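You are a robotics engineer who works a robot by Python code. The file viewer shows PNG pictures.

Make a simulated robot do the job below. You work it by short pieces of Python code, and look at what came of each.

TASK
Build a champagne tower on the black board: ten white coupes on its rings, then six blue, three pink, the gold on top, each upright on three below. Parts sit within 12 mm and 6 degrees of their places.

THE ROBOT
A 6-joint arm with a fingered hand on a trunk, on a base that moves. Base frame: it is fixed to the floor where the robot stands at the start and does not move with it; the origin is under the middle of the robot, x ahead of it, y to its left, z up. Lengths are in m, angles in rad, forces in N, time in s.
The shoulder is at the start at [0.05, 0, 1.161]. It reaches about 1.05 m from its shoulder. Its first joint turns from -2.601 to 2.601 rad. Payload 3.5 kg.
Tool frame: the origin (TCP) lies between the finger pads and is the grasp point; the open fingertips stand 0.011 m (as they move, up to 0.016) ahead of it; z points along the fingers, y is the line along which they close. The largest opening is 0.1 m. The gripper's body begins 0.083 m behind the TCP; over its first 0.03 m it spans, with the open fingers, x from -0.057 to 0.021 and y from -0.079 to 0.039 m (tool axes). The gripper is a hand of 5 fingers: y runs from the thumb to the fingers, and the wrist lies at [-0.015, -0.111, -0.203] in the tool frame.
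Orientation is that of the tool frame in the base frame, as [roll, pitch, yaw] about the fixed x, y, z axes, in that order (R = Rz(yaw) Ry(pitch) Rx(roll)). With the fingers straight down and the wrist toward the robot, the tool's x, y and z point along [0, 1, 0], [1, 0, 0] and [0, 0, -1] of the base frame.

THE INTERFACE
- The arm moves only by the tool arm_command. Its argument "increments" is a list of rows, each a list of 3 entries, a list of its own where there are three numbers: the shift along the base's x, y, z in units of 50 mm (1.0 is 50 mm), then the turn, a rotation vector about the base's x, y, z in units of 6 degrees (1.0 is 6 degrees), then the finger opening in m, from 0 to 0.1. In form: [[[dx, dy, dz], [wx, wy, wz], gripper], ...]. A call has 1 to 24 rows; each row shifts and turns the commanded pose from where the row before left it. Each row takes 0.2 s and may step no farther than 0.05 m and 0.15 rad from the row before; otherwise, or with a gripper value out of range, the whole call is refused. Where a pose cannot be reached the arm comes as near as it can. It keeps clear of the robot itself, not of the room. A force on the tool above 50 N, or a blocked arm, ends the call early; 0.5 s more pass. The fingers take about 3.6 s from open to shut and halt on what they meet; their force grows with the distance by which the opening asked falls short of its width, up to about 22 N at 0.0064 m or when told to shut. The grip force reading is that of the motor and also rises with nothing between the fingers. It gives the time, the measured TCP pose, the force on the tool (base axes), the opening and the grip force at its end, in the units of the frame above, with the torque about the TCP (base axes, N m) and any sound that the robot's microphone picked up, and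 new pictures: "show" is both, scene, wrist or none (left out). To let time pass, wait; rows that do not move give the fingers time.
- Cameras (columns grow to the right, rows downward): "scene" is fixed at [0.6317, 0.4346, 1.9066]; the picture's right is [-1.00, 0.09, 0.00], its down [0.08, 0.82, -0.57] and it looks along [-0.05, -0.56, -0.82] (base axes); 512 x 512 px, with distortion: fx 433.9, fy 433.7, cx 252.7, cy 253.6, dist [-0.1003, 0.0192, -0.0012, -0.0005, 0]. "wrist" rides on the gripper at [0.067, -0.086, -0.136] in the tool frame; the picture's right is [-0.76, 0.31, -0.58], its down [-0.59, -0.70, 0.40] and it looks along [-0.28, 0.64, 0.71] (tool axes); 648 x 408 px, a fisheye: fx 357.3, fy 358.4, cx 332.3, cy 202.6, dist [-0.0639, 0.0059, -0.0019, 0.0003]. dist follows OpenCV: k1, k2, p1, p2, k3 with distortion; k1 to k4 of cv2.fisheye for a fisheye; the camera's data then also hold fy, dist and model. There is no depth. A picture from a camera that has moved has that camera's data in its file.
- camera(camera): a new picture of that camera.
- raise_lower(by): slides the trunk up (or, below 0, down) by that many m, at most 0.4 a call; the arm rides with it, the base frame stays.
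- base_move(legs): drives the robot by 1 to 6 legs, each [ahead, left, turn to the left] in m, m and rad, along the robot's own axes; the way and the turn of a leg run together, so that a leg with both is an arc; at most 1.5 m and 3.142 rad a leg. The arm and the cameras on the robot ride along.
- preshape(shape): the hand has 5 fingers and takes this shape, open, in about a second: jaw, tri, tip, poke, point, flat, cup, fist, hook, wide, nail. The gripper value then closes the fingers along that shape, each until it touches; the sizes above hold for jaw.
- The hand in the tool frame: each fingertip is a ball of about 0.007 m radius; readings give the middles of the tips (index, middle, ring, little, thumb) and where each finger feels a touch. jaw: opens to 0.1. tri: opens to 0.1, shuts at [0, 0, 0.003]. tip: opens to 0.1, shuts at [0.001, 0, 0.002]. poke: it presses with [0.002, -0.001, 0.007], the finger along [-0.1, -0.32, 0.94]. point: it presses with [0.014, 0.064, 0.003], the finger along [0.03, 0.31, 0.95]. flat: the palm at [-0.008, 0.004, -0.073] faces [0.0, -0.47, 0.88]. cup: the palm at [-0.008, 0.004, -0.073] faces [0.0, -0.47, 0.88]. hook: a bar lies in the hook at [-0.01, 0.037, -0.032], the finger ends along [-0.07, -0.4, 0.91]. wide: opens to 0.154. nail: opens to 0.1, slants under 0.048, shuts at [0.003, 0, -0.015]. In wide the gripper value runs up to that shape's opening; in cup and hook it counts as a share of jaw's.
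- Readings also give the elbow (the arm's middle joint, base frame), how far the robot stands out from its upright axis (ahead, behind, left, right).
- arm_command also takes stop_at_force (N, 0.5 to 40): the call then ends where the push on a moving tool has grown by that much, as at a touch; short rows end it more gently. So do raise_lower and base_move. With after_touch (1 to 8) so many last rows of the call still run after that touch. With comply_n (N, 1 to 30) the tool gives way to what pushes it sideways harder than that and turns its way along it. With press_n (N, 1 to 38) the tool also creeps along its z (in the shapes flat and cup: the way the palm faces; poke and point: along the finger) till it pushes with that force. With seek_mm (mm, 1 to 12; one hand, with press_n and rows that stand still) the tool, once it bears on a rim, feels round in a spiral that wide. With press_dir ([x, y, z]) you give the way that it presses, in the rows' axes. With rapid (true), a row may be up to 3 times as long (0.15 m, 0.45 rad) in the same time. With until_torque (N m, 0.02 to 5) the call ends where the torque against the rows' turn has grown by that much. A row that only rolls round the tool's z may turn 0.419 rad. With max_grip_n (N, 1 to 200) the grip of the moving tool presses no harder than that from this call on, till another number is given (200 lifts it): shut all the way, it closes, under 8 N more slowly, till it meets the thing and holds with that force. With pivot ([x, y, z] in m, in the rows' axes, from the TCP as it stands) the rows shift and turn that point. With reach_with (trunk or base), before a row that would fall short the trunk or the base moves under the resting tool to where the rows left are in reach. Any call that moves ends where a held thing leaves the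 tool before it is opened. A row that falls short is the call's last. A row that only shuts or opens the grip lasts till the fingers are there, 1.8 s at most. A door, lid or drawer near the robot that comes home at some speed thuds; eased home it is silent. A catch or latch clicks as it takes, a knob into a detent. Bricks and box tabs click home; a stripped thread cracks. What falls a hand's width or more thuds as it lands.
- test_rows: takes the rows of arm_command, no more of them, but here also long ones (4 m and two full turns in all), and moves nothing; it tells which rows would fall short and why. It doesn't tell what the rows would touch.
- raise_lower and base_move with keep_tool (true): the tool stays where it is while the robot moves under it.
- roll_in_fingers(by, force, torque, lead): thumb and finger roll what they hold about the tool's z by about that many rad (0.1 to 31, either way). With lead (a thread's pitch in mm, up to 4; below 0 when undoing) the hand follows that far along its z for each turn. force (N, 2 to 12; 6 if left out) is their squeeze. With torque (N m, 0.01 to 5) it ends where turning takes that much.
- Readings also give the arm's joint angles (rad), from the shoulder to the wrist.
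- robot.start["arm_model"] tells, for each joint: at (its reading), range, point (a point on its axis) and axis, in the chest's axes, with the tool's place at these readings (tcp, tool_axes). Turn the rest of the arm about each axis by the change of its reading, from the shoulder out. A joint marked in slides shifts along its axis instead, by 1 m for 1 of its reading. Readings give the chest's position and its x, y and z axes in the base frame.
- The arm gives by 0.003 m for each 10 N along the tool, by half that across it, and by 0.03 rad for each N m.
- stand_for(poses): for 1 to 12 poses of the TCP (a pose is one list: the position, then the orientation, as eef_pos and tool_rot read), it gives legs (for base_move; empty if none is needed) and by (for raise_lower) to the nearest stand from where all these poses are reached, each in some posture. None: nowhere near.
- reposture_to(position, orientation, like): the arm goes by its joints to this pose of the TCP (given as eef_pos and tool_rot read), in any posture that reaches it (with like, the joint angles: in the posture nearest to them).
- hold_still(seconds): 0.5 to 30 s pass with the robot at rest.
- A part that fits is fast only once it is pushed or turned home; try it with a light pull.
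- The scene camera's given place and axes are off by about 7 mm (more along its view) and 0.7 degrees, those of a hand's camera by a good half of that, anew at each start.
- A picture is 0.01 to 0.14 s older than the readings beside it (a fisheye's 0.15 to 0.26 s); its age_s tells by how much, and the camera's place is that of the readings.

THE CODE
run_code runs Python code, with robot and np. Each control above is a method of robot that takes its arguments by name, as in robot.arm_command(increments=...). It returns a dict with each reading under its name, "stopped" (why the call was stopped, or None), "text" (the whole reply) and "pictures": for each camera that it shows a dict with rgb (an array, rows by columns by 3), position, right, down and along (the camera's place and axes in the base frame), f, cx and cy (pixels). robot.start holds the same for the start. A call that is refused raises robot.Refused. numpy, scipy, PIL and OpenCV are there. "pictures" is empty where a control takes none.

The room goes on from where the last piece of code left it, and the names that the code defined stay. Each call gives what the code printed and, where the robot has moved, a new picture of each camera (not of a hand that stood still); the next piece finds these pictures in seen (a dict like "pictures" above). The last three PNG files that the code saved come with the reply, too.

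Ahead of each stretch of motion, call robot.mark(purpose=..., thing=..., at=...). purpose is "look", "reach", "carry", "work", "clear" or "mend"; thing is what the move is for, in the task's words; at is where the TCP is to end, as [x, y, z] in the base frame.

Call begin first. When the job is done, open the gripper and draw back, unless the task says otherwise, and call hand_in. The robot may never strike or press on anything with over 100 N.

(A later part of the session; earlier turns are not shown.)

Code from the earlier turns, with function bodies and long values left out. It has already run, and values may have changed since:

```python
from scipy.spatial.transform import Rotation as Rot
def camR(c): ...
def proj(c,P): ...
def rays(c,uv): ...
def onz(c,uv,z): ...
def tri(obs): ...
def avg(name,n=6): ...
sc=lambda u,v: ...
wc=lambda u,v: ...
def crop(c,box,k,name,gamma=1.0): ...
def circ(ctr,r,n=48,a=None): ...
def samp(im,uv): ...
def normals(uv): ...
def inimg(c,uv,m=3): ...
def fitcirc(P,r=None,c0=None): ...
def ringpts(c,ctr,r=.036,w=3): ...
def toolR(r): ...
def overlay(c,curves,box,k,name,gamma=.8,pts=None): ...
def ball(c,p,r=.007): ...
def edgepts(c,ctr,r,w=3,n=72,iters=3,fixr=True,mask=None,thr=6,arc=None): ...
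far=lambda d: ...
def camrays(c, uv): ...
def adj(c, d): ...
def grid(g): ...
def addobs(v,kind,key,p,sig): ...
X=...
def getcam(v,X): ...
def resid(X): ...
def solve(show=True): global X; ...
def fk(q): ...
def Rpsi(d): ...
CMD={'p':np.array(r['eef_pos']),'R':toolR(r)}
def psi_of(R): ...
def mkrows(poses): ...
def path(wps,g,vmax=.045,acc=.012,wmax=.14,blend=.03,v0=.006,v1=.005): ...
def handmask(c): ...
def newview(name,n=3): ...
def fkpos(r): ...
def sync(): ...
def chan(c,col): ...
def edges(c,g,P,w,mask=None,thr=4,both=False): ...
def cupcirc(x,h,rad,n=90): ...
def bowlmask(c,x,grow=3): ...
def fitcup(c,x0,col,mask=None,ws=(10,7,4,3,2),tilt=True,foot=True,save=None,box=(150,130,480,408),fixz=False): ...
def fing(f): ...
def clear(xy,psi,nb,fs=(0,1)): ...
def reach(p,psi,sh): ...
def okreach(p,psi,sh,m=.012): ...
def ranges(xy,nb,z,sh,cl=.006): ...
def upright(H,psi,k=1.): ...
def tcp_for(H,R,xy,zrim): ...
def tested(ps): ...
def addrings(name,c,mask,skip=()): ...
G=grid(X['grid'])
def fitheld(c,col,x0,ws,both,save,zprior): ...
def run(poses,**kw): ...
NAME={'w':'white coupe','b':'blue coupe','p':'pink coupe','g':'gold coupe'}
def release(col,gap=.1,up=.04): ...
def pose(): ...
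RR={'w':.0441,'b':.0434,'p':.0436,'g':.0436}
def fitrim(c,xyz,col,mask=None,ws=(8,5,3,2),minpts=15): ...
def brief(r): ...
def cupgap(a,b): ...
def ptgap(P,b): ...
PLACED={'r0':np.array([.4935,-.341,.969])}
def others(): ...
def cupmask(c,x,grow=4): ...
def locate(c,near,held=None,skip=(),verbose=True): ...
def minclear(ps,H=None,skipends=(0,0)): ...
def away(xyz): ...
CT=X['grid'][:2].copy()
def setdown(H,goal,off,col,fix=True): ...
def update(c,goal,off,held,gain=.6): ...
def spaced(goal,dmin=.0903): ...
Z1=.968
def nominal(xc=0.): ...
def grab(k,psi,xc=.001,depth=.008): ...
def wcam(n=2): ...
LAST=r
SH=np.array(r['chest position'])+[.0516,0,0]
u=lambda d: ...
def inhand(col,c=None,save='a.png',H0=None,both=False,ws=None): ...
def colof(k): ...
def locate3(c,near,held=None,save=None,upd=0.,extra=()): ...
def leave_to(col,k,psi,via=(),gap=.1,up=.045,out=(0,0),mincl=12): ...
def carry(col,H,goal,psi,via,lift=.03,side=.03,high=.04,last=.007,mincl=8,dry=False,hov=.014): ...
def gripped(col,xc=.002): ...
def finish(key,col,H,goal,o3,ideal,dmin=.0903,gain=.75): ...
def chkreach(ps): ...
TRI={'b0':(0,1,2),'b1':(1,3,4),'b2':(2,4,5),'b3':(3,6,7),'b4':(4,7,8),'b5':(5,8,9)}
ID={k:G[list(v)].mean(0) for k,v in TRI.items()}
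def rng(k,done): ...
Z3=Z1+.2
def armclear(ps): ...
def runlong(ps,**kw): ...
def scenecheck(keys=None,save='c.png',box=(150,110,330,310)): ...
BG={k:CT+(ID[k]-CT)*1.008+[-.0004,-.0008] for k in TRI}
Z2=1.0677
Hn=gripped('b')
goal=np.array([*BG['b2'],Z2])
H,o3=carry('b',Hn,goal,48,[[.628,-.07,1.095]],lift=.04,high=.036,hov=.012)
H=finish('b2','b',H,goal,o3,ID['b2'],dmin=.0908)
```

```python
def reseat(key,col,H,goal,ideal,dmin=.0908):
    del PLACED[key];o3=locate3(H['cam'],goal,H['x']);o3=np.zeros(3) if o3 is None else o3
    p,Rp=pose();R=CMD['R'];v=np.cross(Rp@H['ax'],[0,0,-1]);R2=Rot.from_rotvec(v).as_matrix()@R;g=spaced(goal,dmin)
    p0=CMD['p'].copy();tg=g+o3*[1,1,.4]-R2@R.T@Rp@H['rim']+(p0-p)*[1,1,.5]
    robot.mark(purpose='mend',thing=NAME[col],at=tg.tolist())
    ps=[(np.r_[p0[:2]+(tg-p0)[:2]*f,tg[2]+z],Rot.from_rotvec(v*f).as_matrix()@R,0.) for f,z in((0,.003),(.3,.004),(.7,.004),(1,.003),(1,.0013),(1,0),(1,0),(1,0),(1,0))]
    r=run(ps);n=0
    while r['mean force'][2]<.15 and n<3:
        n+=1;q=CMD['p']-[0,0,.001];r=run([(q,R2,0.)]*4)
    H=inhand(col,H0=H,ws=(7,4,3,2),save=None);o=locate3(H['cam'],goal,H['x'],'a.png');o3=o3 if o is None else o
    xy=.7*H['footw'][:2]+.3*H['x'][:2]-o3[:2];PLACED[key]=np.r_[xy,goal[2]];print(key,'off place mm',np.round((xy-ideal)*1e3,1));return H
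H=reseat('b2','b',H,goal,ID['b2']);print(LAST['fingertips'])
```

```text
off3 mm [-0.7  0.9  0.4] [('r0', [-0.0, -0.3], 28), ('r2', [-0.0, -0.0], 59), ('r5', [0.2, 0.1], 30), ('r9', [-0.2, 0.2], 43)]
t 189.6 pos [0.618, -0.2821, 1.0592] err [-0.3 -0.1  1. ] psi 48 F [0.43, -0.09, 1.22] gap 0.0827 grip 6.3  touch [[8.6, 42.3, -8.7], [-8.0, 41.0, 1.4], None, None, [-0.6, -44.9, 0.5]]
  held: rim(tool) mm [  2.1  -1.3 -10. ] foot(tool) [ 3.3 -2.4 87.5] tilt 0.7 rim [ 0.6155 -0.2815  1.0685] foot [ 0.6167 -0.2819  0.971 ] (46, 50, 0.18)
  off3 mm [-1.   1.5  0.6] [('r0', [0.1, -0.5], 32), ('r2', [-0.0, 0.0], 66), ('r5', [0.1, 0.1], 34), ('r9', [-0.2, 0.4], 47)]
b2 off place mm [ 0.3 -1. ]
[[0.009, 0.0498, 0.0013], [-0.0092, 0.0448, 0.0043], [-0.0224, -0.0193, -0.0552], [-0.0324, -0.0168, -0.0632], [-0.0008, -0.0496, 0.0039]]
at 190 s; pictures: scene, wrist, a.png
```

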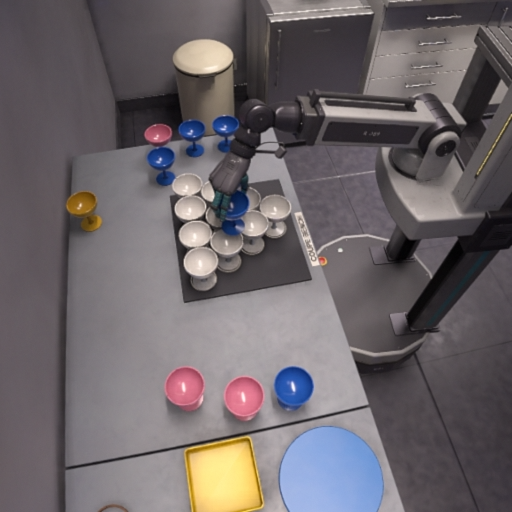

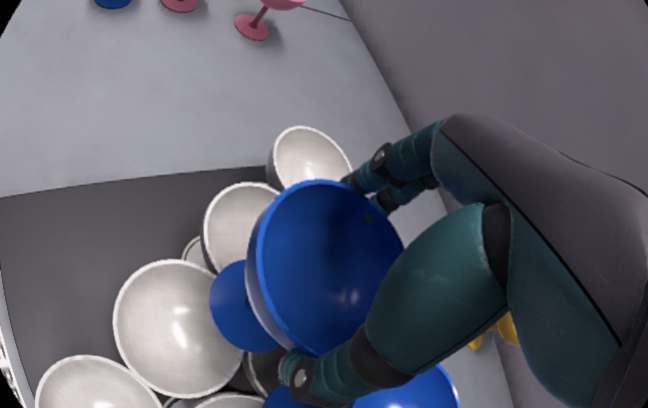

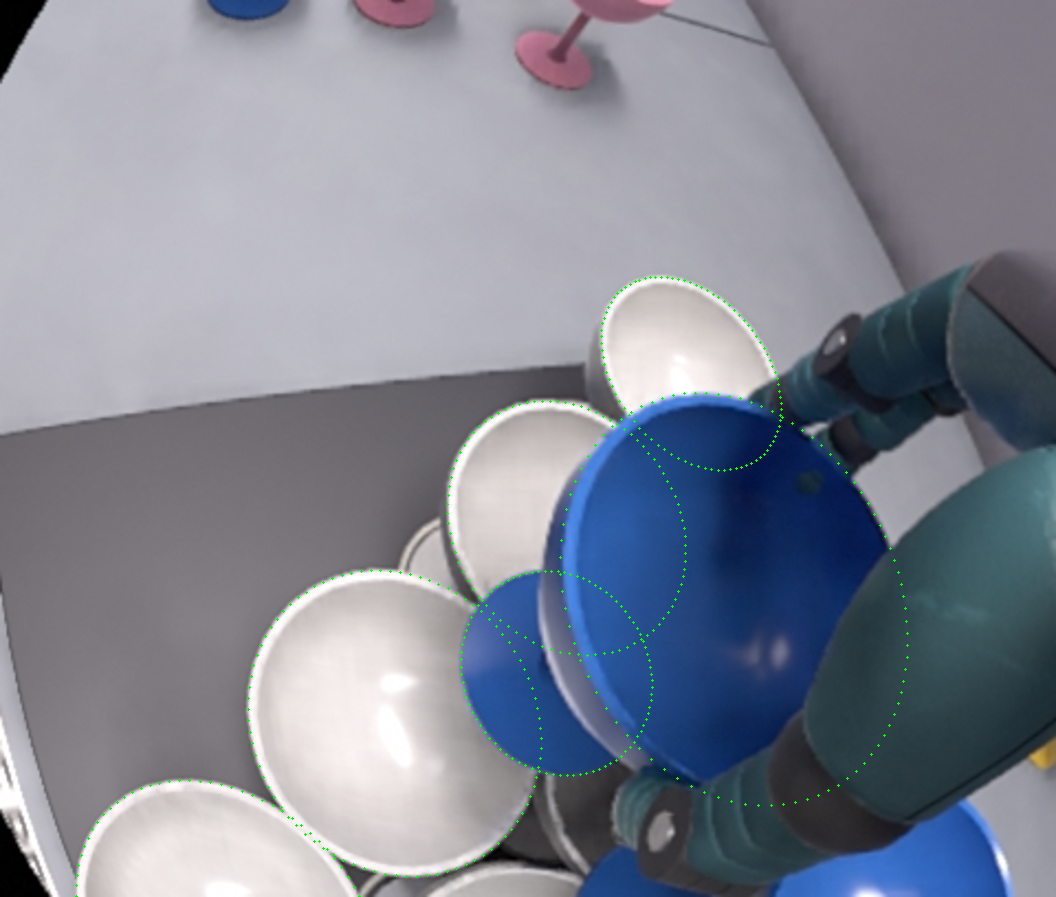

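```python
leave_to('b','bQ',92,via=[([.60,-.17,1.108],Rpsi(64))],up=.048)
scenecheck(['b1','b2','r0','r3','r6','r7'])
grab('bQ',92,xc=-.001);Hn=gripped('b')
goal=np.array([*BG['b0'],Z2]);print([(p,round(float(clear(goal[:2]-(Rpsi(p)@Hn['rim'])[:2],p,[PLACED[k][:2] for k in('b1','b2')]))*1e3,1),np.round(reach(goal-[0,0,.009],p,SH),3).tolist()) for p in range(88,106,3)])
ps=carry('b',Hn,goal,95,[[.52,-.10,1.09],[.525,-.29,1.092]],lift=.04,high=.03,hov=.012,side=.016,dry=True);chkreach(ps);print(armclear(ps),len(ps));tested(ps);
```

```text
clear [6, 6, 11, 23, 28, 29, 44, 75, 99, 99, 90, 67, 56, 47, 39, 30, 24]
t 191.3 pos [0.6175, -0.2826, 1.0585] err [-0.8 -0.6  0.3] psi 48 F [0.12, -0.2, 0.92] gap 0.0998 grip 0.0  
arm clear 0.037
t 195.8 pos [0.5142, 0.1663, 0.9928] err [-1.1  1.   0.8] psi 92 F [1.2, -0.2, 0.8] gap 0.1 grip 0.0  
scene, off place mm: [('r0', [-0.2, -0.5], 82), ('r3', [-0.5, -3.9], 29), ('r7', [2.7, -0.4], 85), ('r6', [0.9, -2.1], 82), ('b1', [-1.1, -0.6], 86), ('b2', [0.1, 0.1], 79)]
bQ seen at [0.516  0.1633 0.96  ] diff mm [ 0.6 -2. ] (46, 0.58, -0.54)
t 198.8 pos [0.5137, 0.1625, 0.9533] err [-1.7 -0.2  1.4] psi 92 F [0.03, -0.03, -0.01] gap 0.0808 grip 5.1  touch [[7.5, 41.4, -7.6], [-7.8, 41.7, 1.5], None, None, [-1.1, -43.7, 1.2]]
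  gripped rim(tool) [-0.6 -0.9 -9.5] tilt 0.4 (36, 49, 0.15)
[(88, 12.1, [0.491, 99.812]), (91, 14.8, [0.496, 101.425]), (94, 17.5, [0.502, 103.027]), (97, 20.3, [0.508, 104.618]), (100, 23.0, [0.513, 106.194]), (103, 21.5, [0.518, 107.754])]
clear [26, 28, 33, 41, 55, 71, 94, 99, 99, 99, 85, 57, 35, 20, 16, 17, 20, 14, 11]
0.04967706931630654 19
Traceback (most recent call last):
  File "code47", line 6, in <module>
    ps=carry('b',Hn,goal,95,[[.52,-.10,1.09],[.525,-.29,1.092]],lift=.04,high=.03,hov=.012,side=.016,dry=True);chkreach(ps);print(armclear(ps),len(ps));tested(ps);
                                                                                                                                                        ~~~~~~^^^^
  File "code15", line 7, in tested
    if not t.startswith('every row is in reach'): raise RuntimeError(t)
                                                  ^^^^^^^^^^^^^^^^^^^^^
RuntimeError: would fall short: row 12, 13, 14, 15, 16, 17 (row 12: the arm would meet the robot's body; short by 0.02 m and 0.0 rad; no clear posture reaches the last pose from here; it does with the base 0.0 m ahead and -0.2 to the left; with reach_with the robot looks for a place from which the rows are in reach)
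fingertips at the last pose, as now bent (base frame): [[0.521, -0.289, 1.069], [0.539, -0.289, 1.067], [0.56, -0.353, 1.117], [0.57, -0.352, 1.125], [0.539, -0.385, 1.067]]
at 199 s; pictures: scene, wrist, c.png, b.png
```

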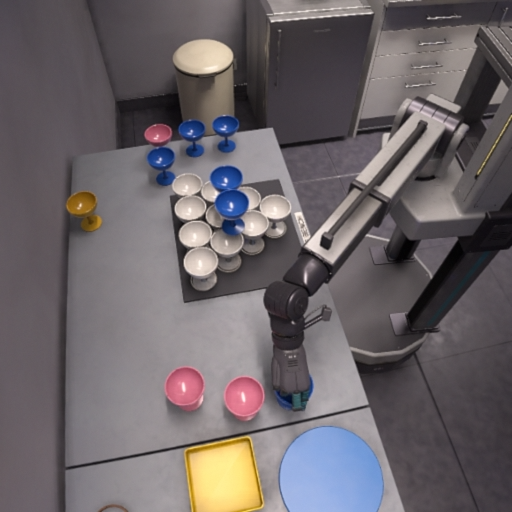

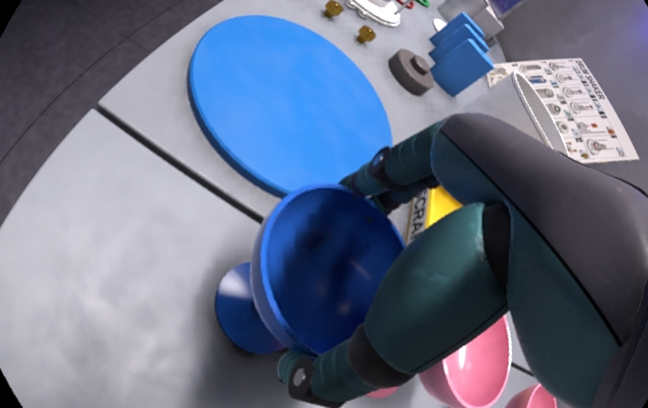

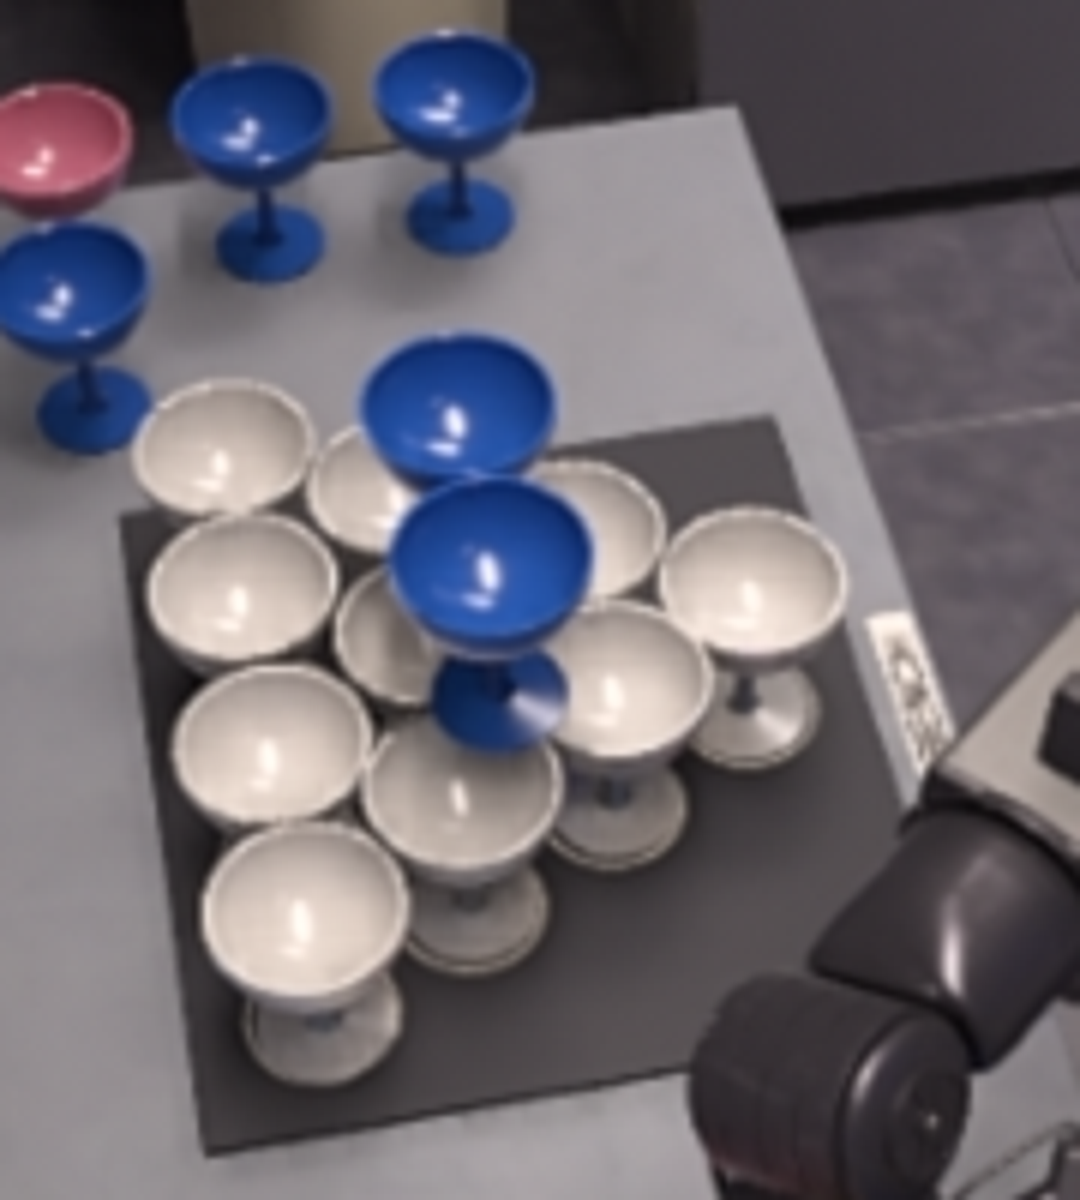

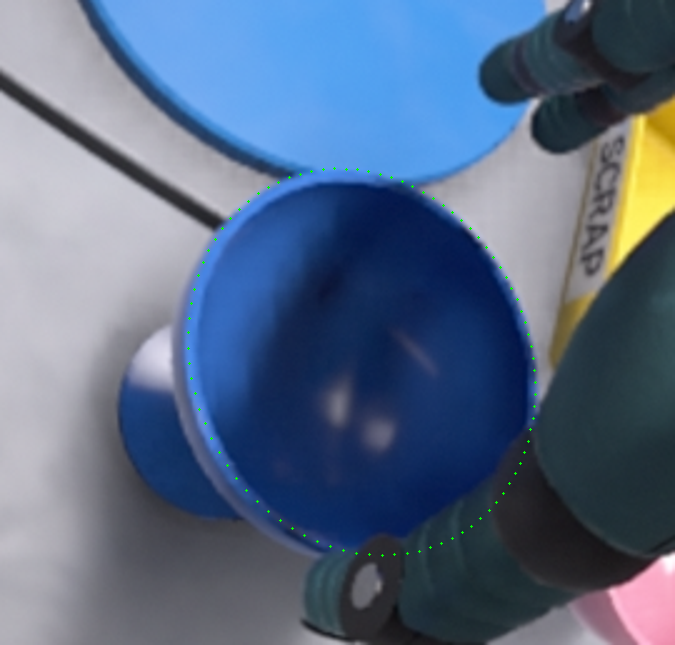

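```python
def can(xyz,psi):
    R=Rpsi(psi);ps=[(np.array([.72,-.15,1.12]),Rpsi(30),0.),(np.array([.72,-.25,1.12]),Rpsi(.5*(psi+20)),0.),(np.array(xyz),R,0.),(np.array(xyz)+[0,0,.0005],R,0.)]
    t=robot.test_rows(increments=mkrows(ps))['text'];return 'ok' if t.startswith('every') else t[18:75]
ID.update({'p0':np.mean([ID[k] for k in('b0','b1','b2')],0),'p1':np.mean([ID[k] for k in('b1','b3','b4')],0),'p2':np.mean([ID[k] for k in('b2','b4','b5')],0),'g0':G[4]})
for k,z,L in(('b4',Z2,(84,88,92,-72,-76)),('b0',Z2,(-72,-76,-80,-84,86,90)),('p0',Z3,(-70,-50,-30,-20,30,40,50,60,80)),('p1',Z3,(-60,-20,33)),('p2',Z3,(-20,33,60))):
    for p in L: print(k,p,np.round(reach([*ID[k],z+.04],p,SH),3),can([*ID[k],z-.01],p),'|',can([*ID[k],z+.04],p))
```

```text
b4 84 [ 0.646 97.386] row 3, 4 (row 3: the arm would meet the robot's body; sho | row 3, 4 (row 3: the arm would meet the robot's body; sho
b4 88 [ 0.653 99.586] row 3, 4 (row 3: the arm would meet the robot's body; sho | row 3, 4 (row 3: the arm would meet the robot's body; sho
b4 92 [  0.661 101.784] row 3, 4 (row 3: the arm would meet the robot's body; sho | row 3, 4 (row 3: the arm would meet the robot's body; sho
b4 -72 [  0.632 102.179] ok | ok
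b4 -76 [  0.639 104.464] ok | ok
b0 -72 [  0.487 108.203] row 3, 4 (row 3: joint 3 at its end (1 is at the shoulder | ok
b0 -76 [  0.495 110.369] ok | ok
b0 -80 [  0.502 112.51 ] ok | ok
b0 -84 [  0.51 114.62] ok | ok
b0 86 [  0.501 102.991] row 3, 4 (row 3: the arm would meet the robot's body; sho | row 3, 4 (row 3: the arm would meet the robot's body; sho
b0 90 [  0.508 105.07 ] row 3, 4 (row 3: the arm would meet the robot's body; sho | row 3, 4 (row 3: the arm would meet the robot's body; sho
p0 -70 [  0.568 112.274] ok | ok
p0 -50 [  0.534 101.979] ok | ok
p0 -30 [ 0.507 92.88 ] ok | ok
p0 -20 [ 0.498 89.218] row 3, 4 (row 3: joint 3 at its end (1 is at the shoulder | ok
p0 30 [ 0.501 86.233] ok | ok
p0 40 [ 0.512 88.884] ok | ok
p0 50 [ 0.525 92.335] ok | ok
p0 60 [ 0.541 96.398] ok | ok
p0 80 [  0.575 105.691] row 3, 4 (row 3: the arm would meet the robot's body; sho | row 3, 4 (row 3: the arm would meet the robot's body; sho
p1 -60 [  0.61  101.141] ok | ok
p1 -20 [ 0.561 83.793] ok | ok
p1 33 [ 0.577 84.367] ok | ok
p2 -20 [ 0.573 86.322] ok | ok
p2 33 [ 0.573 81.885] ok | ok
p2 60 [ 0.608 91.021] ok | ok
at 199 s; pictures: scene, wrist
```

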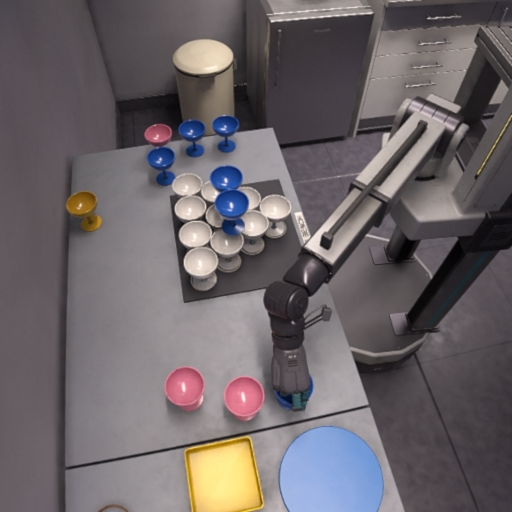

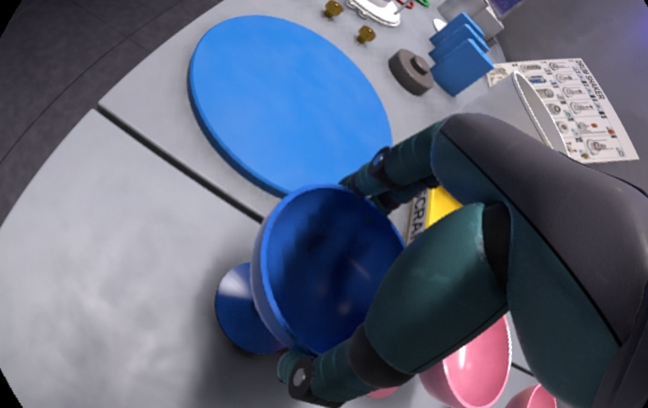

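```python
def chkreach(ps):
    for p,R,g in ps:
        w=p+R@[-.0148,-.111,-.203]-SH;d=np.linalg.norm(w);a=np.degrees(np.arccos(w/d@R@[0,.6,.8]));assert .481<d<.81 and 15<a<114,(p,d,a)
def testall(ps):
    st=int(np.ceil(len(ps)/24));tested(ps[::-1][::st][::-1])
def runlong(ps,**kw):
    chkreach(ps);testall(ps);a=armclear(ps);print('arm clear %.3f'%a,'rows',len(ps));assert a>.025
    for i in range(0,len(ps),24): r=run(tested(ps[i:i+24]),**kw);assert not r['stopped']
    return r
goal=np.array([*BG['b4'],Z2]);print([(p,round(float(clear(goal[:2]-(Rpsi(p)@Hn['rim'])[:2],p,[PLACED[k][:2] for k in('b1','b2')]))*1e3,1)) for p in range(-84,-66,3)])
H,o3=carry('b',Hn,goal,-74,[[.555,.02,1.04],[.70,-.09,1.092],[.745,-.25,1.095]],lift=.03,high=.034,hov=.012)
```

```text
[(-84, 18.7), (-81, 21.4), (-78, 21.8), (-75, 18.9), (-72, 15.9), (-69, 12.8)]
clear [26, 28, 31, 35, 40, 43, 52, 69, 85, 99, 99, 99, 78, 57, 42, 35, 34, 35, 36, 36, 37, 37, 37, 36, 32, 24, 15, 11]
arm clear 0.049 rows 29
t 204.0 pos [0.7333, -0.2969, 1.0933] err [-1.6 -0.8  0.2] psi -68 F [-0.6, -0.3, -0.9] gap 0.0808 grip 6.4  touch [[7.7, 40.9, -7.0], [-7.8, 42.5, 0.9], None, None, [-1.1, -43.9, 0.8]]
t 205.2 pos [0.706, -0.3189, 1.0706] err [-1.5  0.4  0.3] psi -74 F [-0.1, -0.3, 0.6] gap 0.0808 grip 6.6  touch [[7.8, 41.2, -7.0], [-8.4, 42.3, 0.9], None, None, [-1.0, -43.7, 1.1]]
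  held: rim(tool) mm [-0.7 -0.6 -8.5] foot(tool) [-3.6 -1.5 88.9] tilt 0.4 rim [ 0.7059 -0.3187  1.0789] foot [ 0.7056 -0.3195  0.9814] (38, 47, 0.22)
  off3 mm [1.8 0.1 0.5] [('r8', [-0.1, -0.4], 57), ('r7', [0.5, -0.1], 31), ('r6', [0.5, 0.0], 43), ('r9', [-0.5, -0.4], 25), ('b1', [-0.5, 0.9], 26)]
at 205 s; pictures: scene, wrist, a.png
```

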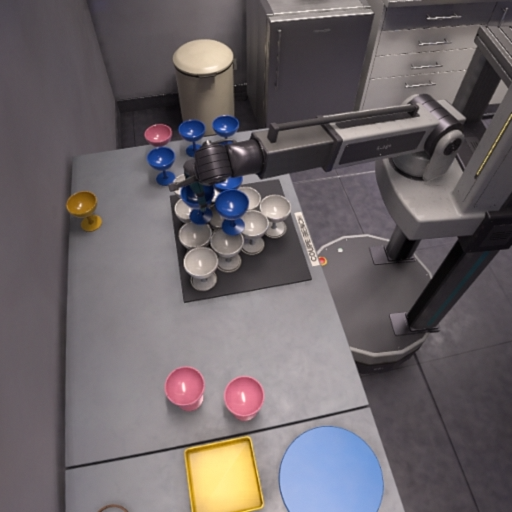

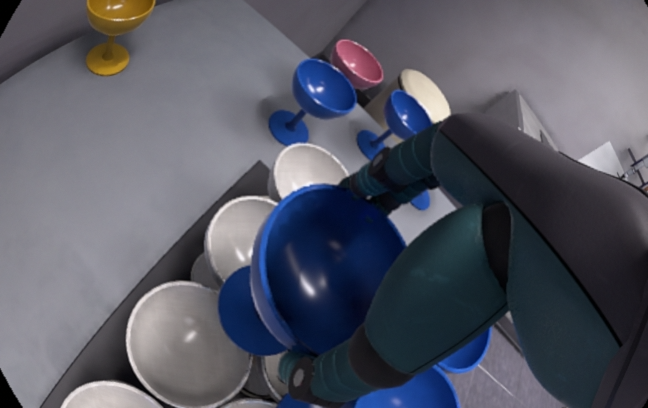

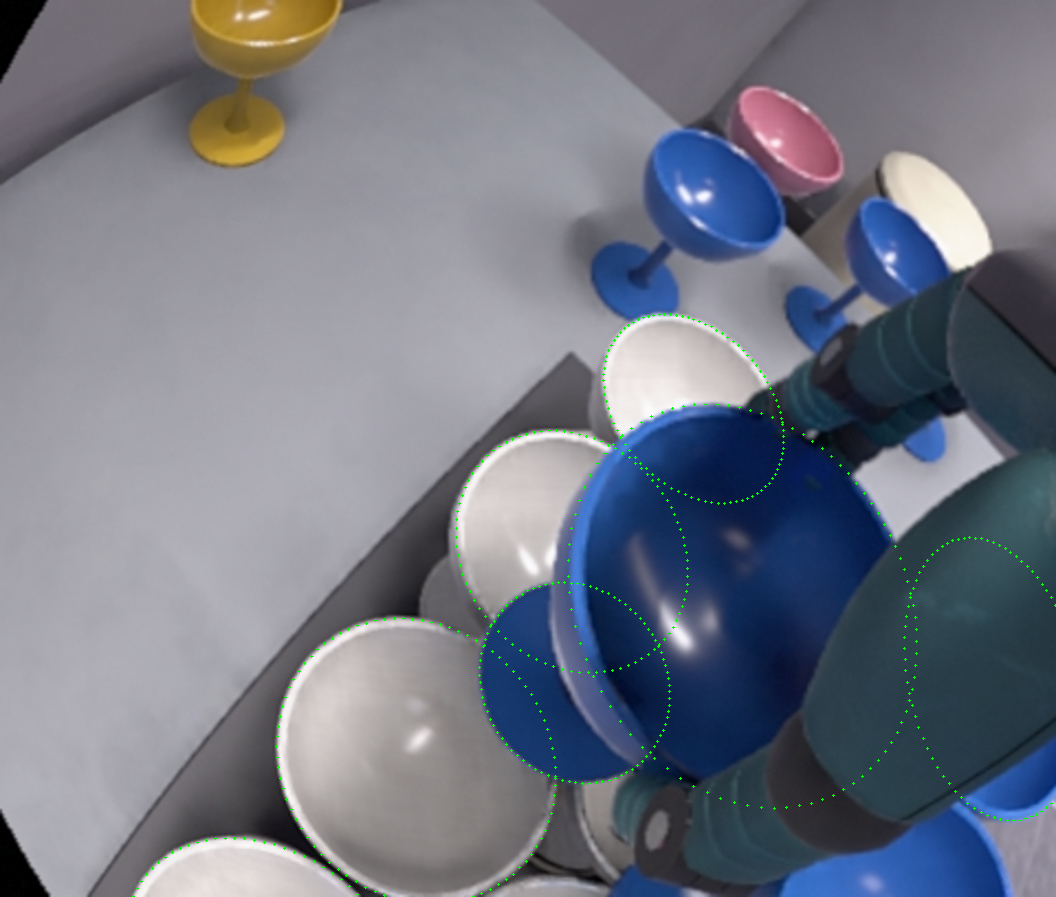

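```python
H=finish('b4','b',H,goal,o3,ID['b4'],dmin=.0908,gain=1.)
```

```text
goal shift mm [ 1.1 -0.3  0. ]
t 207.1 pos [0.7052, -0.3188, 1.0609] err [1.1 0.7 1.8] psi -74 F [0.01, 0.09, -0.34] gap 0.0808 grip 5.9  touch [[7.9, 41.0, -6.4], [-7.8, 41.3, 1.2], None, None, [-0.9, -43.7, 0.9]]
t 208.0 pos [0.704, -0.319, 1.0594] err [-0.1  0.5  1.5] psi -74 F [0.58, -0.35, 1.71] gap 0.081 grip 5.5  touch [[8.2, 41.5, -7.6], [-8.2, 42.2, 1.3], None, None, [-1.2, -43.7, -0.1]]
  extra steps 1
  held: rim(tool) mm [-0.8 -0.6 -9.1] foot(tool) [-3.3 -2.  88.3] tilt 0.1 rim [ 0.7029 -0.3189  1.0676] foot [ 0.703  -0.319   0.9701] (40, 46, 0.26)
  off3 mm [1.6 0.1 0.5] [('r8', [-0.1, -0.3], 57), ('r7', [0.5, -0.1], 33), ('r6', [0.5, -0.1], 43), ('r9', [-0.6, -0.4], 26), ('b1', [-0.3, 0.9], 27)]
b4 down True off place mm [ 1.9 -0.6] rim z 1.0671 neighbours [('r4', 55.7), ('r8', 55.3), ('r7', 52.0), ('b1', 92.1), ('b2', 91.4)]
at 208 s; pictures: scene, wrist, a.png
```

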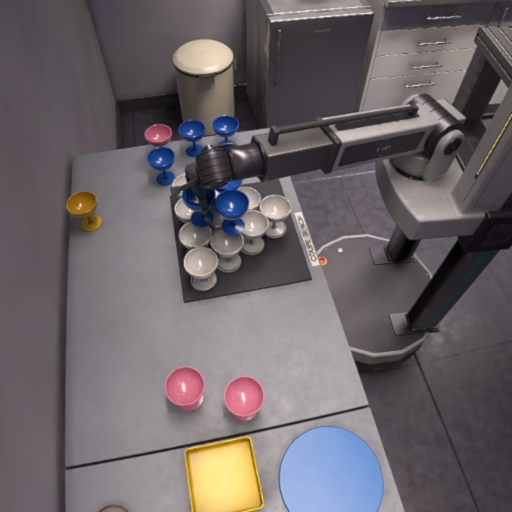

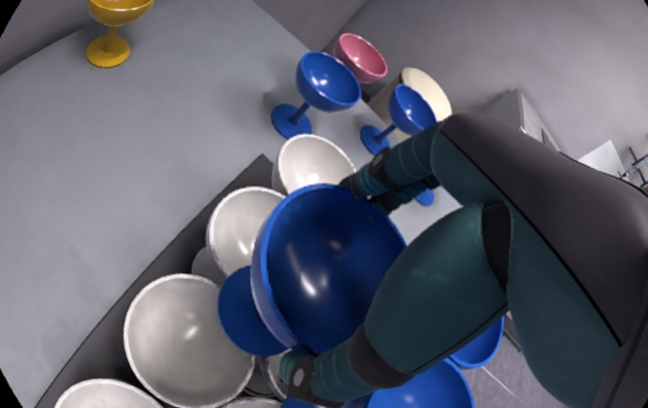

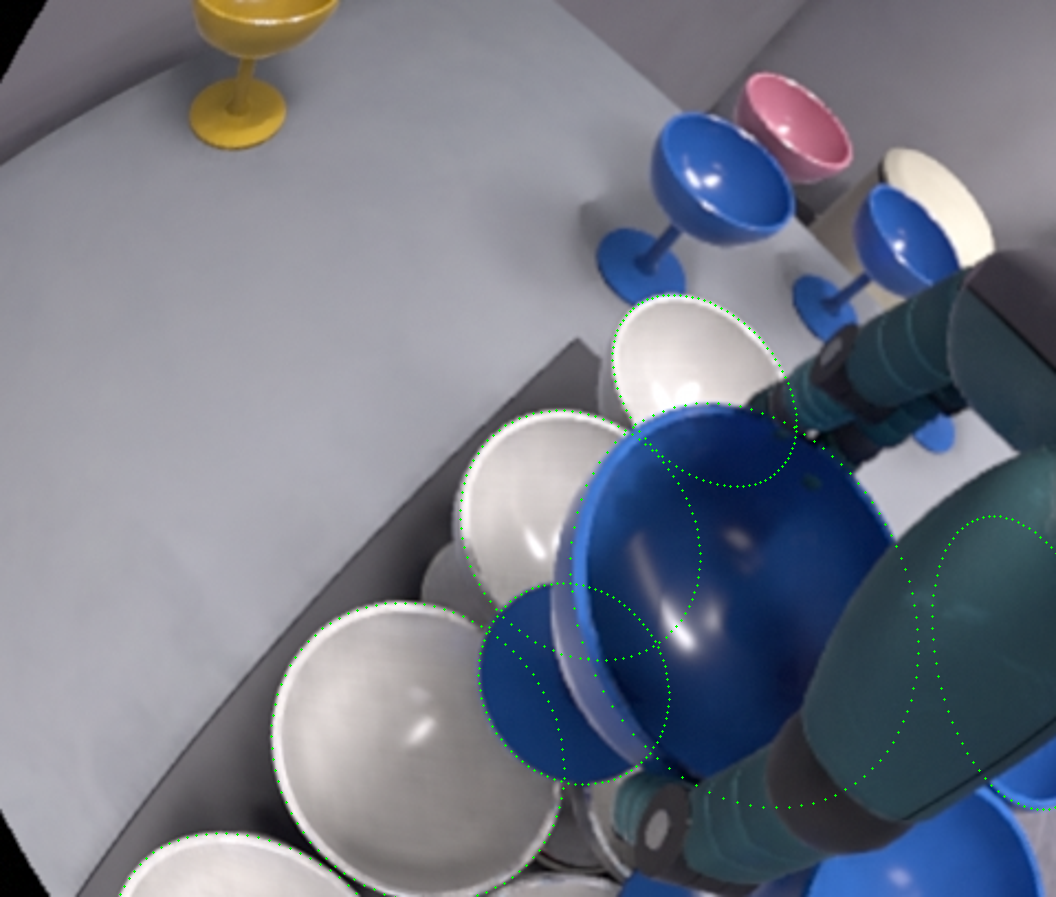

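```python
for q in([.515,-.45,1.092],[.52,-.38,1.09],[.525,-.338,1.085],[.534,-.337,1.07],[.541,-.336,1.058]):
    t=can(q,-83);print(q,np.round(reach(q,-83,SH),3),t)
leave_to('b','bH',-83,via=[([.675,-.47,1.108],Rpsi(-77))],up=.048)
grab('bH',-83,xc=.001);Hn=gripped('b')
goal=np.array([*BG['b0'],Z2]);print([(p,round(float(clear(goal[:2]-(Rpsi(p)@Hn['rim'])[:2],p,[PLACED[k][:2] for k in('b1','b2')]))*1e3,1)) for p in range(-90,-74,3)])
for psi in(-82,-85,-87):
    ps=carry('b',Hn,goal,psi,[[.56,-.56,1.09],[.523,-.39,1.09]],lift=.03,high=.026,hov=.012,side=.014,last=.006,dry=True)
    print(psi,robot.test_rows(increments=mkrows(ps))['text'][:150])
```

```text
[0.515, -0.45, 1.092] [  0.442 106.927] row 3, 4 (row 3: joint 3 at its end (1 is at the shoulder
[0.52, -0.38, 1.09] [  0.465 111.252] row 3, 4 (row 3: joint 3 at its end (1 is at the shoulder
[0.525, -0.338, 1.085] [  0.483 113.026] ok
[0.534, -0.337, 1.07] [  0.488 111.269] ok
[0.541, -0.336, 1.058] [  0.492 109.905] ok
clear [6, 6, 11, 22, 27, 28, 28, 30, 51, 84, 74, 60, 49, 39, 30, 24]
t 209.7 pos [0.7034, -0.3188, 1.0585] err [-0.7  0.7  0.6] psi -74 F [0.03, -0.12, 0.74] gap 0.0993 grip 0.0  
arm clear 0.036 rows 16
t 214.0 pos [0.6118, -0.72, 0.9943] err [-0.1 -0.3  2.3] psi -83 F [0.2, -0.4, -0.1] gap 0.0992 grip 0.1  
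bH seen at [ 0.6135 -0.7198  0.96  ] diff mm [ 1.6 -0. ] (65, 0.45, -0.45)
t 216.8 pos [0.6129, -0.7197, 0.9515] err [ 0.4 -0.2 -0.1] psi -83 F [-0.07, 0.0, -0.09] gap 0.0838 grip 6.5  touch [[8.0, 40.8, -7.8], [-7.8, 42.0, 1.1], None, None, [-0.3, -43.4, 0.5]]
  gripped rim(tool) [ 0.1 -0.6 -9.9] tilt 0.3 (40, 49, 0.14)
[(-90, 22.4), (-87, 21.4), (-84, 18.8), (-81, 15.9), (-78, 13.0), (-75, 10.1)]
clear [24, 26, 31, 40, 57, 70, 91, 99, 84, 53, 34, 29, 24, 21, 18, 13, 11]
-82 would fall short: row 8, 9, 10, 11, 12, 13 (row 8: joint 3 at its end (1 is at the shoulder); short by 0.021 m and 0.0 rad; another posture of the arm
clear [24, 26, 31, 40, 57, 70, 91, 99, 84, 53, 34, 28, 24, 21, 18, 13, 11]
-85 would fall short: row 8, 9, 10, 11, 12 (row 8: joint 3 at its end (1 is at the shoulder); short by 0.011 m and 0.0 rad; another posture of the arm rea
clear [24, 26, 31, 40, 57, 70, 91, 99, 84, 53, 34, 28, 24, 21, 18, 13, 11]
-87 would fall short: row 9, 10, 11, 12 (row 9: joint 3 at its end (1 is at the shoulder); short by 0.04 m and 0.0 rad; another posture of the arm reaches
at 217 s; pictures: scene, wrist, b.png
```

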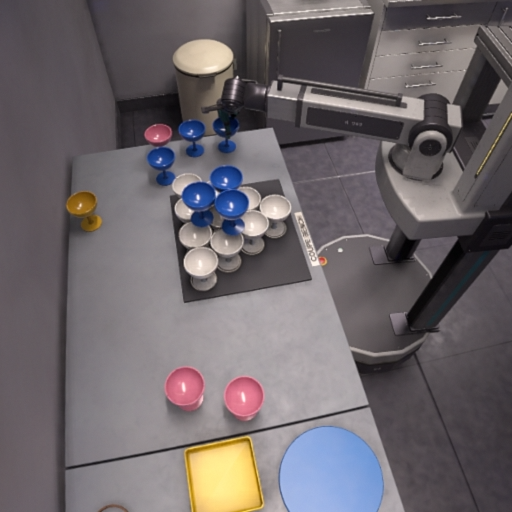

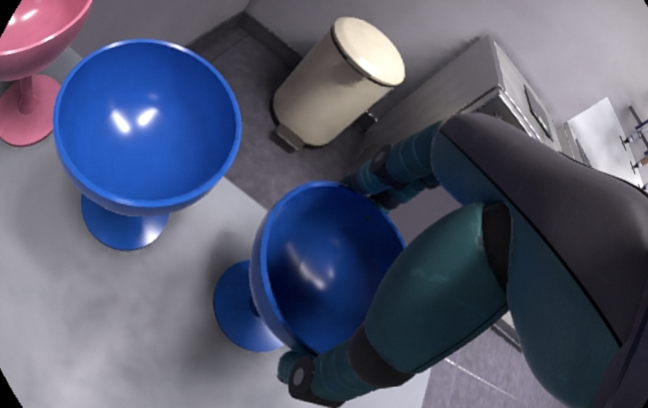

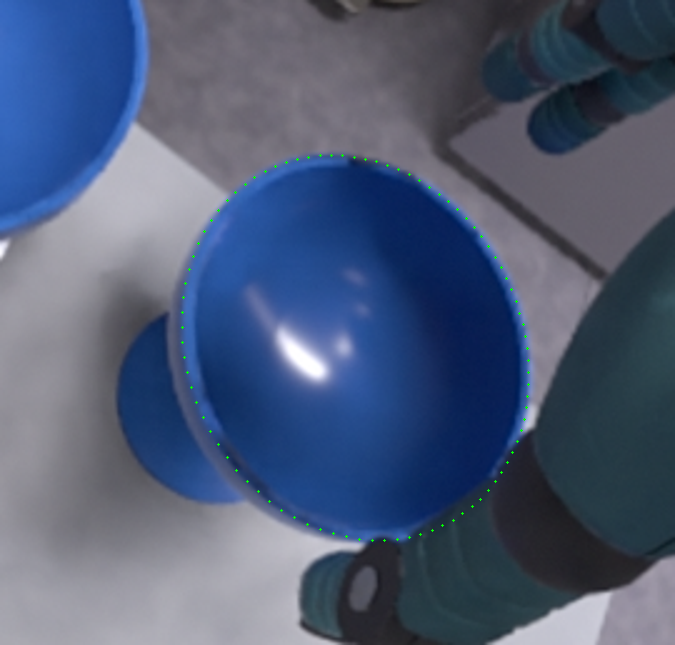

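```python
def bestpsi(q):
    return max((round(min((d-.48)/.01,(115-a)/2.5),2),p) for p in range(-90,-40) for d,a in[reach(q,p,SH)])
for q in([.6,-.5,1.17],[.58,-.4,1.19],[.53,-.335,1.19],[.528,-.335,1.15],[.528,-.335,1.11],[.53,-.336,1.085],[.538,-.336,1.07],[.544,-.336,1.058]): print(q,bestpsi(q))
R=upright(Hn,-80);tg=goal-R@Hn['rim'];aw=away(goal)
wp=[(CMD['p']+[0,0,.04],CMD['R']),([.605,-.52,1.18],upright(Hn,-70)),([.58,-.40,1.195],upright(Hn,-64)),([.529,-.335,1.192],upright(Hn,-64)),([.529,-.336,1.15],upright(Hn,-71)),([.529,-.337,1.11],upright(Hn,-78)),([.532,-.337,1.085],upright(Hn,-80)),(tg+aw*.005+[0,0,.012],R)]
ps=path(wp,0.,vmax=.036,acc=.006,v0=.002,v1=.001,blend=.018)
print(len(ps),minclear(ps,Hn),armclear(ps))
print([(round(float(d),3),round(float(np.degrees(np.arccos(w/d@R_@[0,.6,.8]))))) for p,R_,g in ps for w in[p+R_@[-.0148,-.111,-.203]-SH] for d in[np.linalg.norm(w)]])
print(robot.test_rows(increments=mkrows((ps+[(tg,R,0.)])[-24:]))['text'][:200])
```

```text
[0.6, -0.5, 1.17] (np.float64(4.84), -76)
[0.58, -0.4, 1.19] (np.float64(3.69), -65)
[0.53, -0.335, 1.19] (np.float64(1.3), -64)
[0.528, -0.335, 1.15] (np.float64(0.85), -72)
[0.528, -0.335, 1.11] (np.float64(0.71), -79)
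[0.53, -0.336, 1.085] (np.float64(0.85), -83)
[0.538, -0.336, 1.07] (np.float64(1.34), -84)
[0.544, -0.336, 1.058] (np.float64(1.67), -85)
24 [24, 25, 29, 36, 43, 42, 48, 67, 93, 99, 91, 68, 43, 33, 34, 37, 36, 34, 27, 30, 28, 18, 12, 10] 0.06284139802326878
[(0.542, 74), (0.542, 75), (0.542, 77), (0.539, 78), (0.531, 80), (0.523, 83), (0.518, 85), (0.514, 88), (0.513, 91), (0.514, 93), (0.518, 96), (0.519, 98), (0.514, 100), (0.511, 102), (0.51, 104), (0.502, 106), (0.492, 109), (0.485, 111), (0.481, 111), (0.48, 111), (0.48, 111), (0.48, 110), (0.481, 109), (0.481, 108)]
every row is in reach
fingertips at the last pose, as now bent (base frame): [[0.56, -0.384, 1.057], [0.542, -0.384, 1.055], [0.516, -0.323, 1.103], [0.508, -0.325, 1.112], [0.534, -0.289, 1.055]]
at 217 s; pictures: scene, wrist
```

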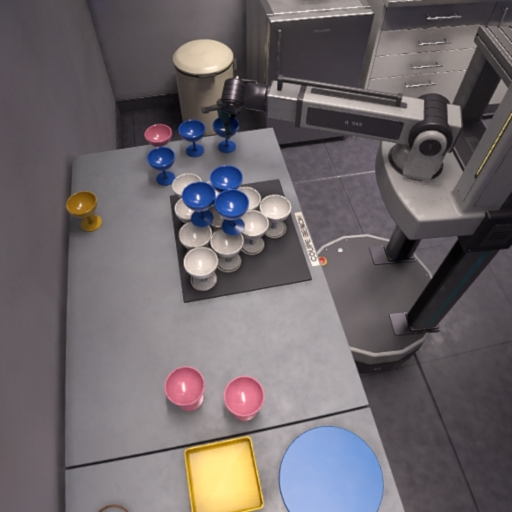

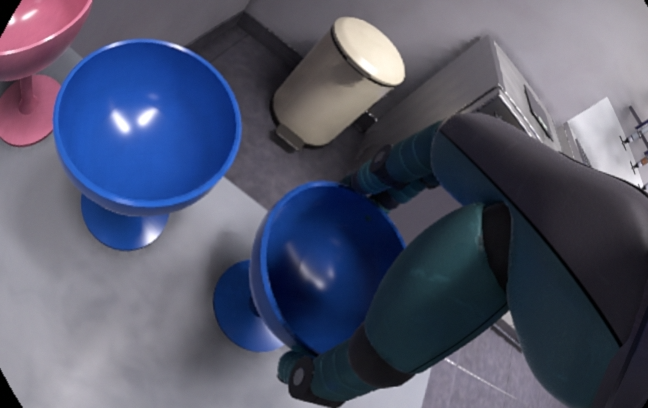

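```python
R=upright(Hn,-86);tg=goal-R@Hn['rim']
wp=[(CMD['p']+[0,0,.04],CMD['R']),([.605,-.52,1.18],upright(Hn,-74)),([.58,-.40,1.195],upright(Hn,-68)),([.530,-.335,1.192],upright(Hn,-67)),([.530,-.336,1.15],upright(Hn,-74)),([.530,-.337,1.11],upright(Hn,-81)),([.533,-.337,1.085],upright(Hn,-85)),(tg+aw*.005+[0,0,.012],R)]
ps=path(wp,0.,vmax=.04,acc=.006,v0=.002,v1=.001,blend=.018)
print(len(ps),minclear(ps,Hn))
print([(round(float(d),3),round(float(np.degrees(np.arccos(w/d@R_@[0,.6,.8]))))) for p,R_,g in ps[-9:] for w in[p+R_@[-.0148,-.111,-.203]-SH] for d in[np.linalg.norm(w)]])
robot.mark(purpose='carry',thing='blue coupe',at=tg.tolist())
runlong(ps+ps[-1:]);print(LAST['joint angles'],LAST['chest position']);H=inhand('b',H0=Hn,ws=(9,6,4,3,2),save=None);o3=locate3(H['cam'],goal,H['x'],'a.png',upd=.5)
```

```text
23 [24, 25, 29, 35, 43, 42, 48, 68, 97, 99, 81, 53, 34, 33, 37, 36, 32, 26, 29, 27, 18, 12, 10]
[(0.51, 108), (0.499, 111), (0.491, 112), (0.487, 113), (0.487, 113), (0.488, 113), (0.491, 113), (0.492, 112), (0.493, 112)]
arm clear 0.064 rows 24
t 222.7 pos [0.5371, -0.3379, 1.0702] err [-1.4 -0.2  0.3] psi -86 F [-0.1, 0.1, -0.9] gap 0.0818 grip 5.9  touch [[7.8, 41.2, -6.5], [-7.9, 41.9, 0.5], None, None, [-1.3, -42.7, 0.5]]
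[-0.429, 1.796, 0.0, 0.014, -0.674, -1.948, 1.733] [0.0199, -0.4268, 1.161]
  held: rim(tool) mm [-0.1 -0.1 -8.2] foot(tool) [-3.  -1.2 89.3] tilt 0.2 rim [ 0.5376 -0.3375  1.0781] foot [ 0.5376 -0.3379  0.9806] (37, 29, 0.25)
  off3 mm [1.4 0.3 3. ] [('r5', [0.8, -1.3], 33), ('b1', [0.1, 1.1], 87), ('b2', [0.3, -0.1], 82), ('b4', [-1.3, 0.3], 64)]
at 223 s; pictures: scene, wrist, a.png
```

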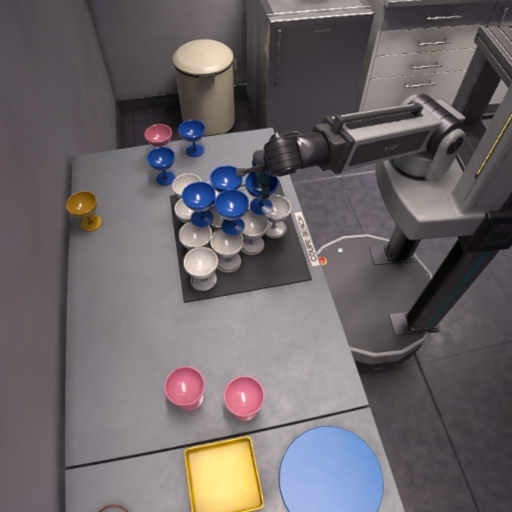

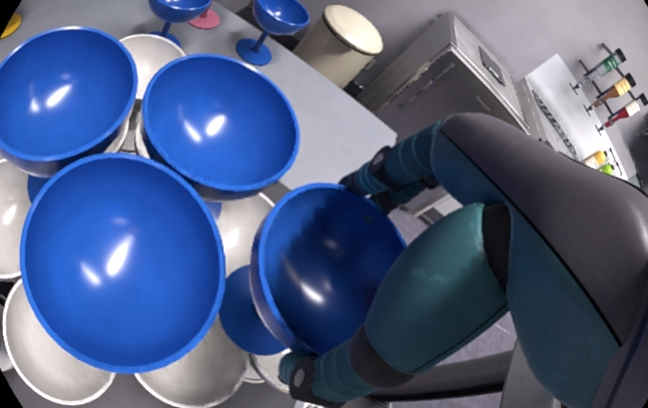

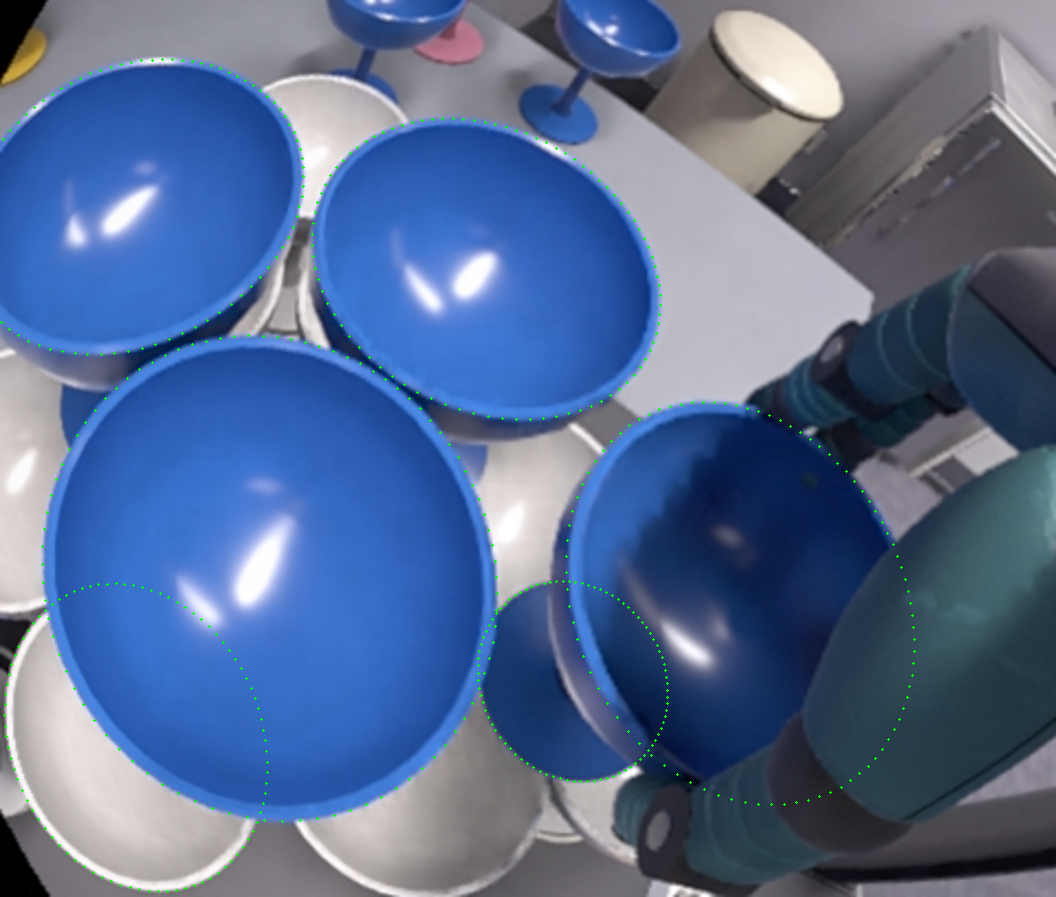

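```python
RR.update(b=.0439,p=.0439,g=.0439)
H=inhand('b',H['cam'],H0=H,save=None);o3=locate3(H['cam'],goal,H['x'],upd=.5)
H=finish('b0','b',H,goal-[0,0,.0005],o3,ID['b0'],dmin=.0908)
```

```text
held: rim(tool) mm [-0.6 -0.2 -8.4] foot(tool) [-3.  -1.2 89.1] tilt 0.3 rim [ 0.5371 -0.3375  1.0783] foot [ 0.5376 -0.3379  0.9808] (43, 29, 0.21)
  off3 mm [ 2.  -0.4  1.6] [('r5', [0.5, -0.3], 33), ('b1', [-0.2, -0.1], 87), ('b2', [-0.2, 0.3], 82), ('b4', [-0.1, 0.1], 64)]
  goal shift mm [-0.7  0.3  0. ]
t 224.6 pos [0.5441, -0.3369, 1.0605] err [-1.  -0.5  1.3] psi -86 F [0.09, -0.24, -0.04] gap 0.0825 grip 5.9  touch [[6.8, 40.7, -8.1], [-7.8, 42.7, 0.7], None, None, [-1.0, -43.7, 1.2]]
t 225.6 pos [0.5458, -0.3362, 1.0586] err [0.7 0.2 0.6] psi -86 F [0.16, -0.72, 2.64] gap 0.0819 grip 5.7  touch [[7.8, 40.5, -7.7], [-8.9, 41.8, 0.8], None, None, [-0.6, -42.7, 0.0]]
  extra steps 1
  held: rim(tool) mm [-0.6 -0.6 -9.3] foot(tool) [-2.9 -2.2 88.2] tilt 0.3 rim [ 0.5444 -0.3356  1.0675] foot [ 0.545  -0.3355  0.97  ] (41, 13, 0.18)
  off3 mm [ 2.1 -0.1  1.3] [('r5', [0.4, -0.2], 34), ('b1', [-0.1, -0.0], 86), ('b2', [-0.2, 0.1], 77), ('b4', [-0.0, 0.1], 66)]
b0 down True off place mm [-2.   0.1] rim z 1.0662 neighbours [('r0', 48.9), ('r2', 50.6), ('r1', 55.1), ('b1', 91.0), ('b2', 91.3)]
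at 226 s; pictures: scene, wrist, a.png
```

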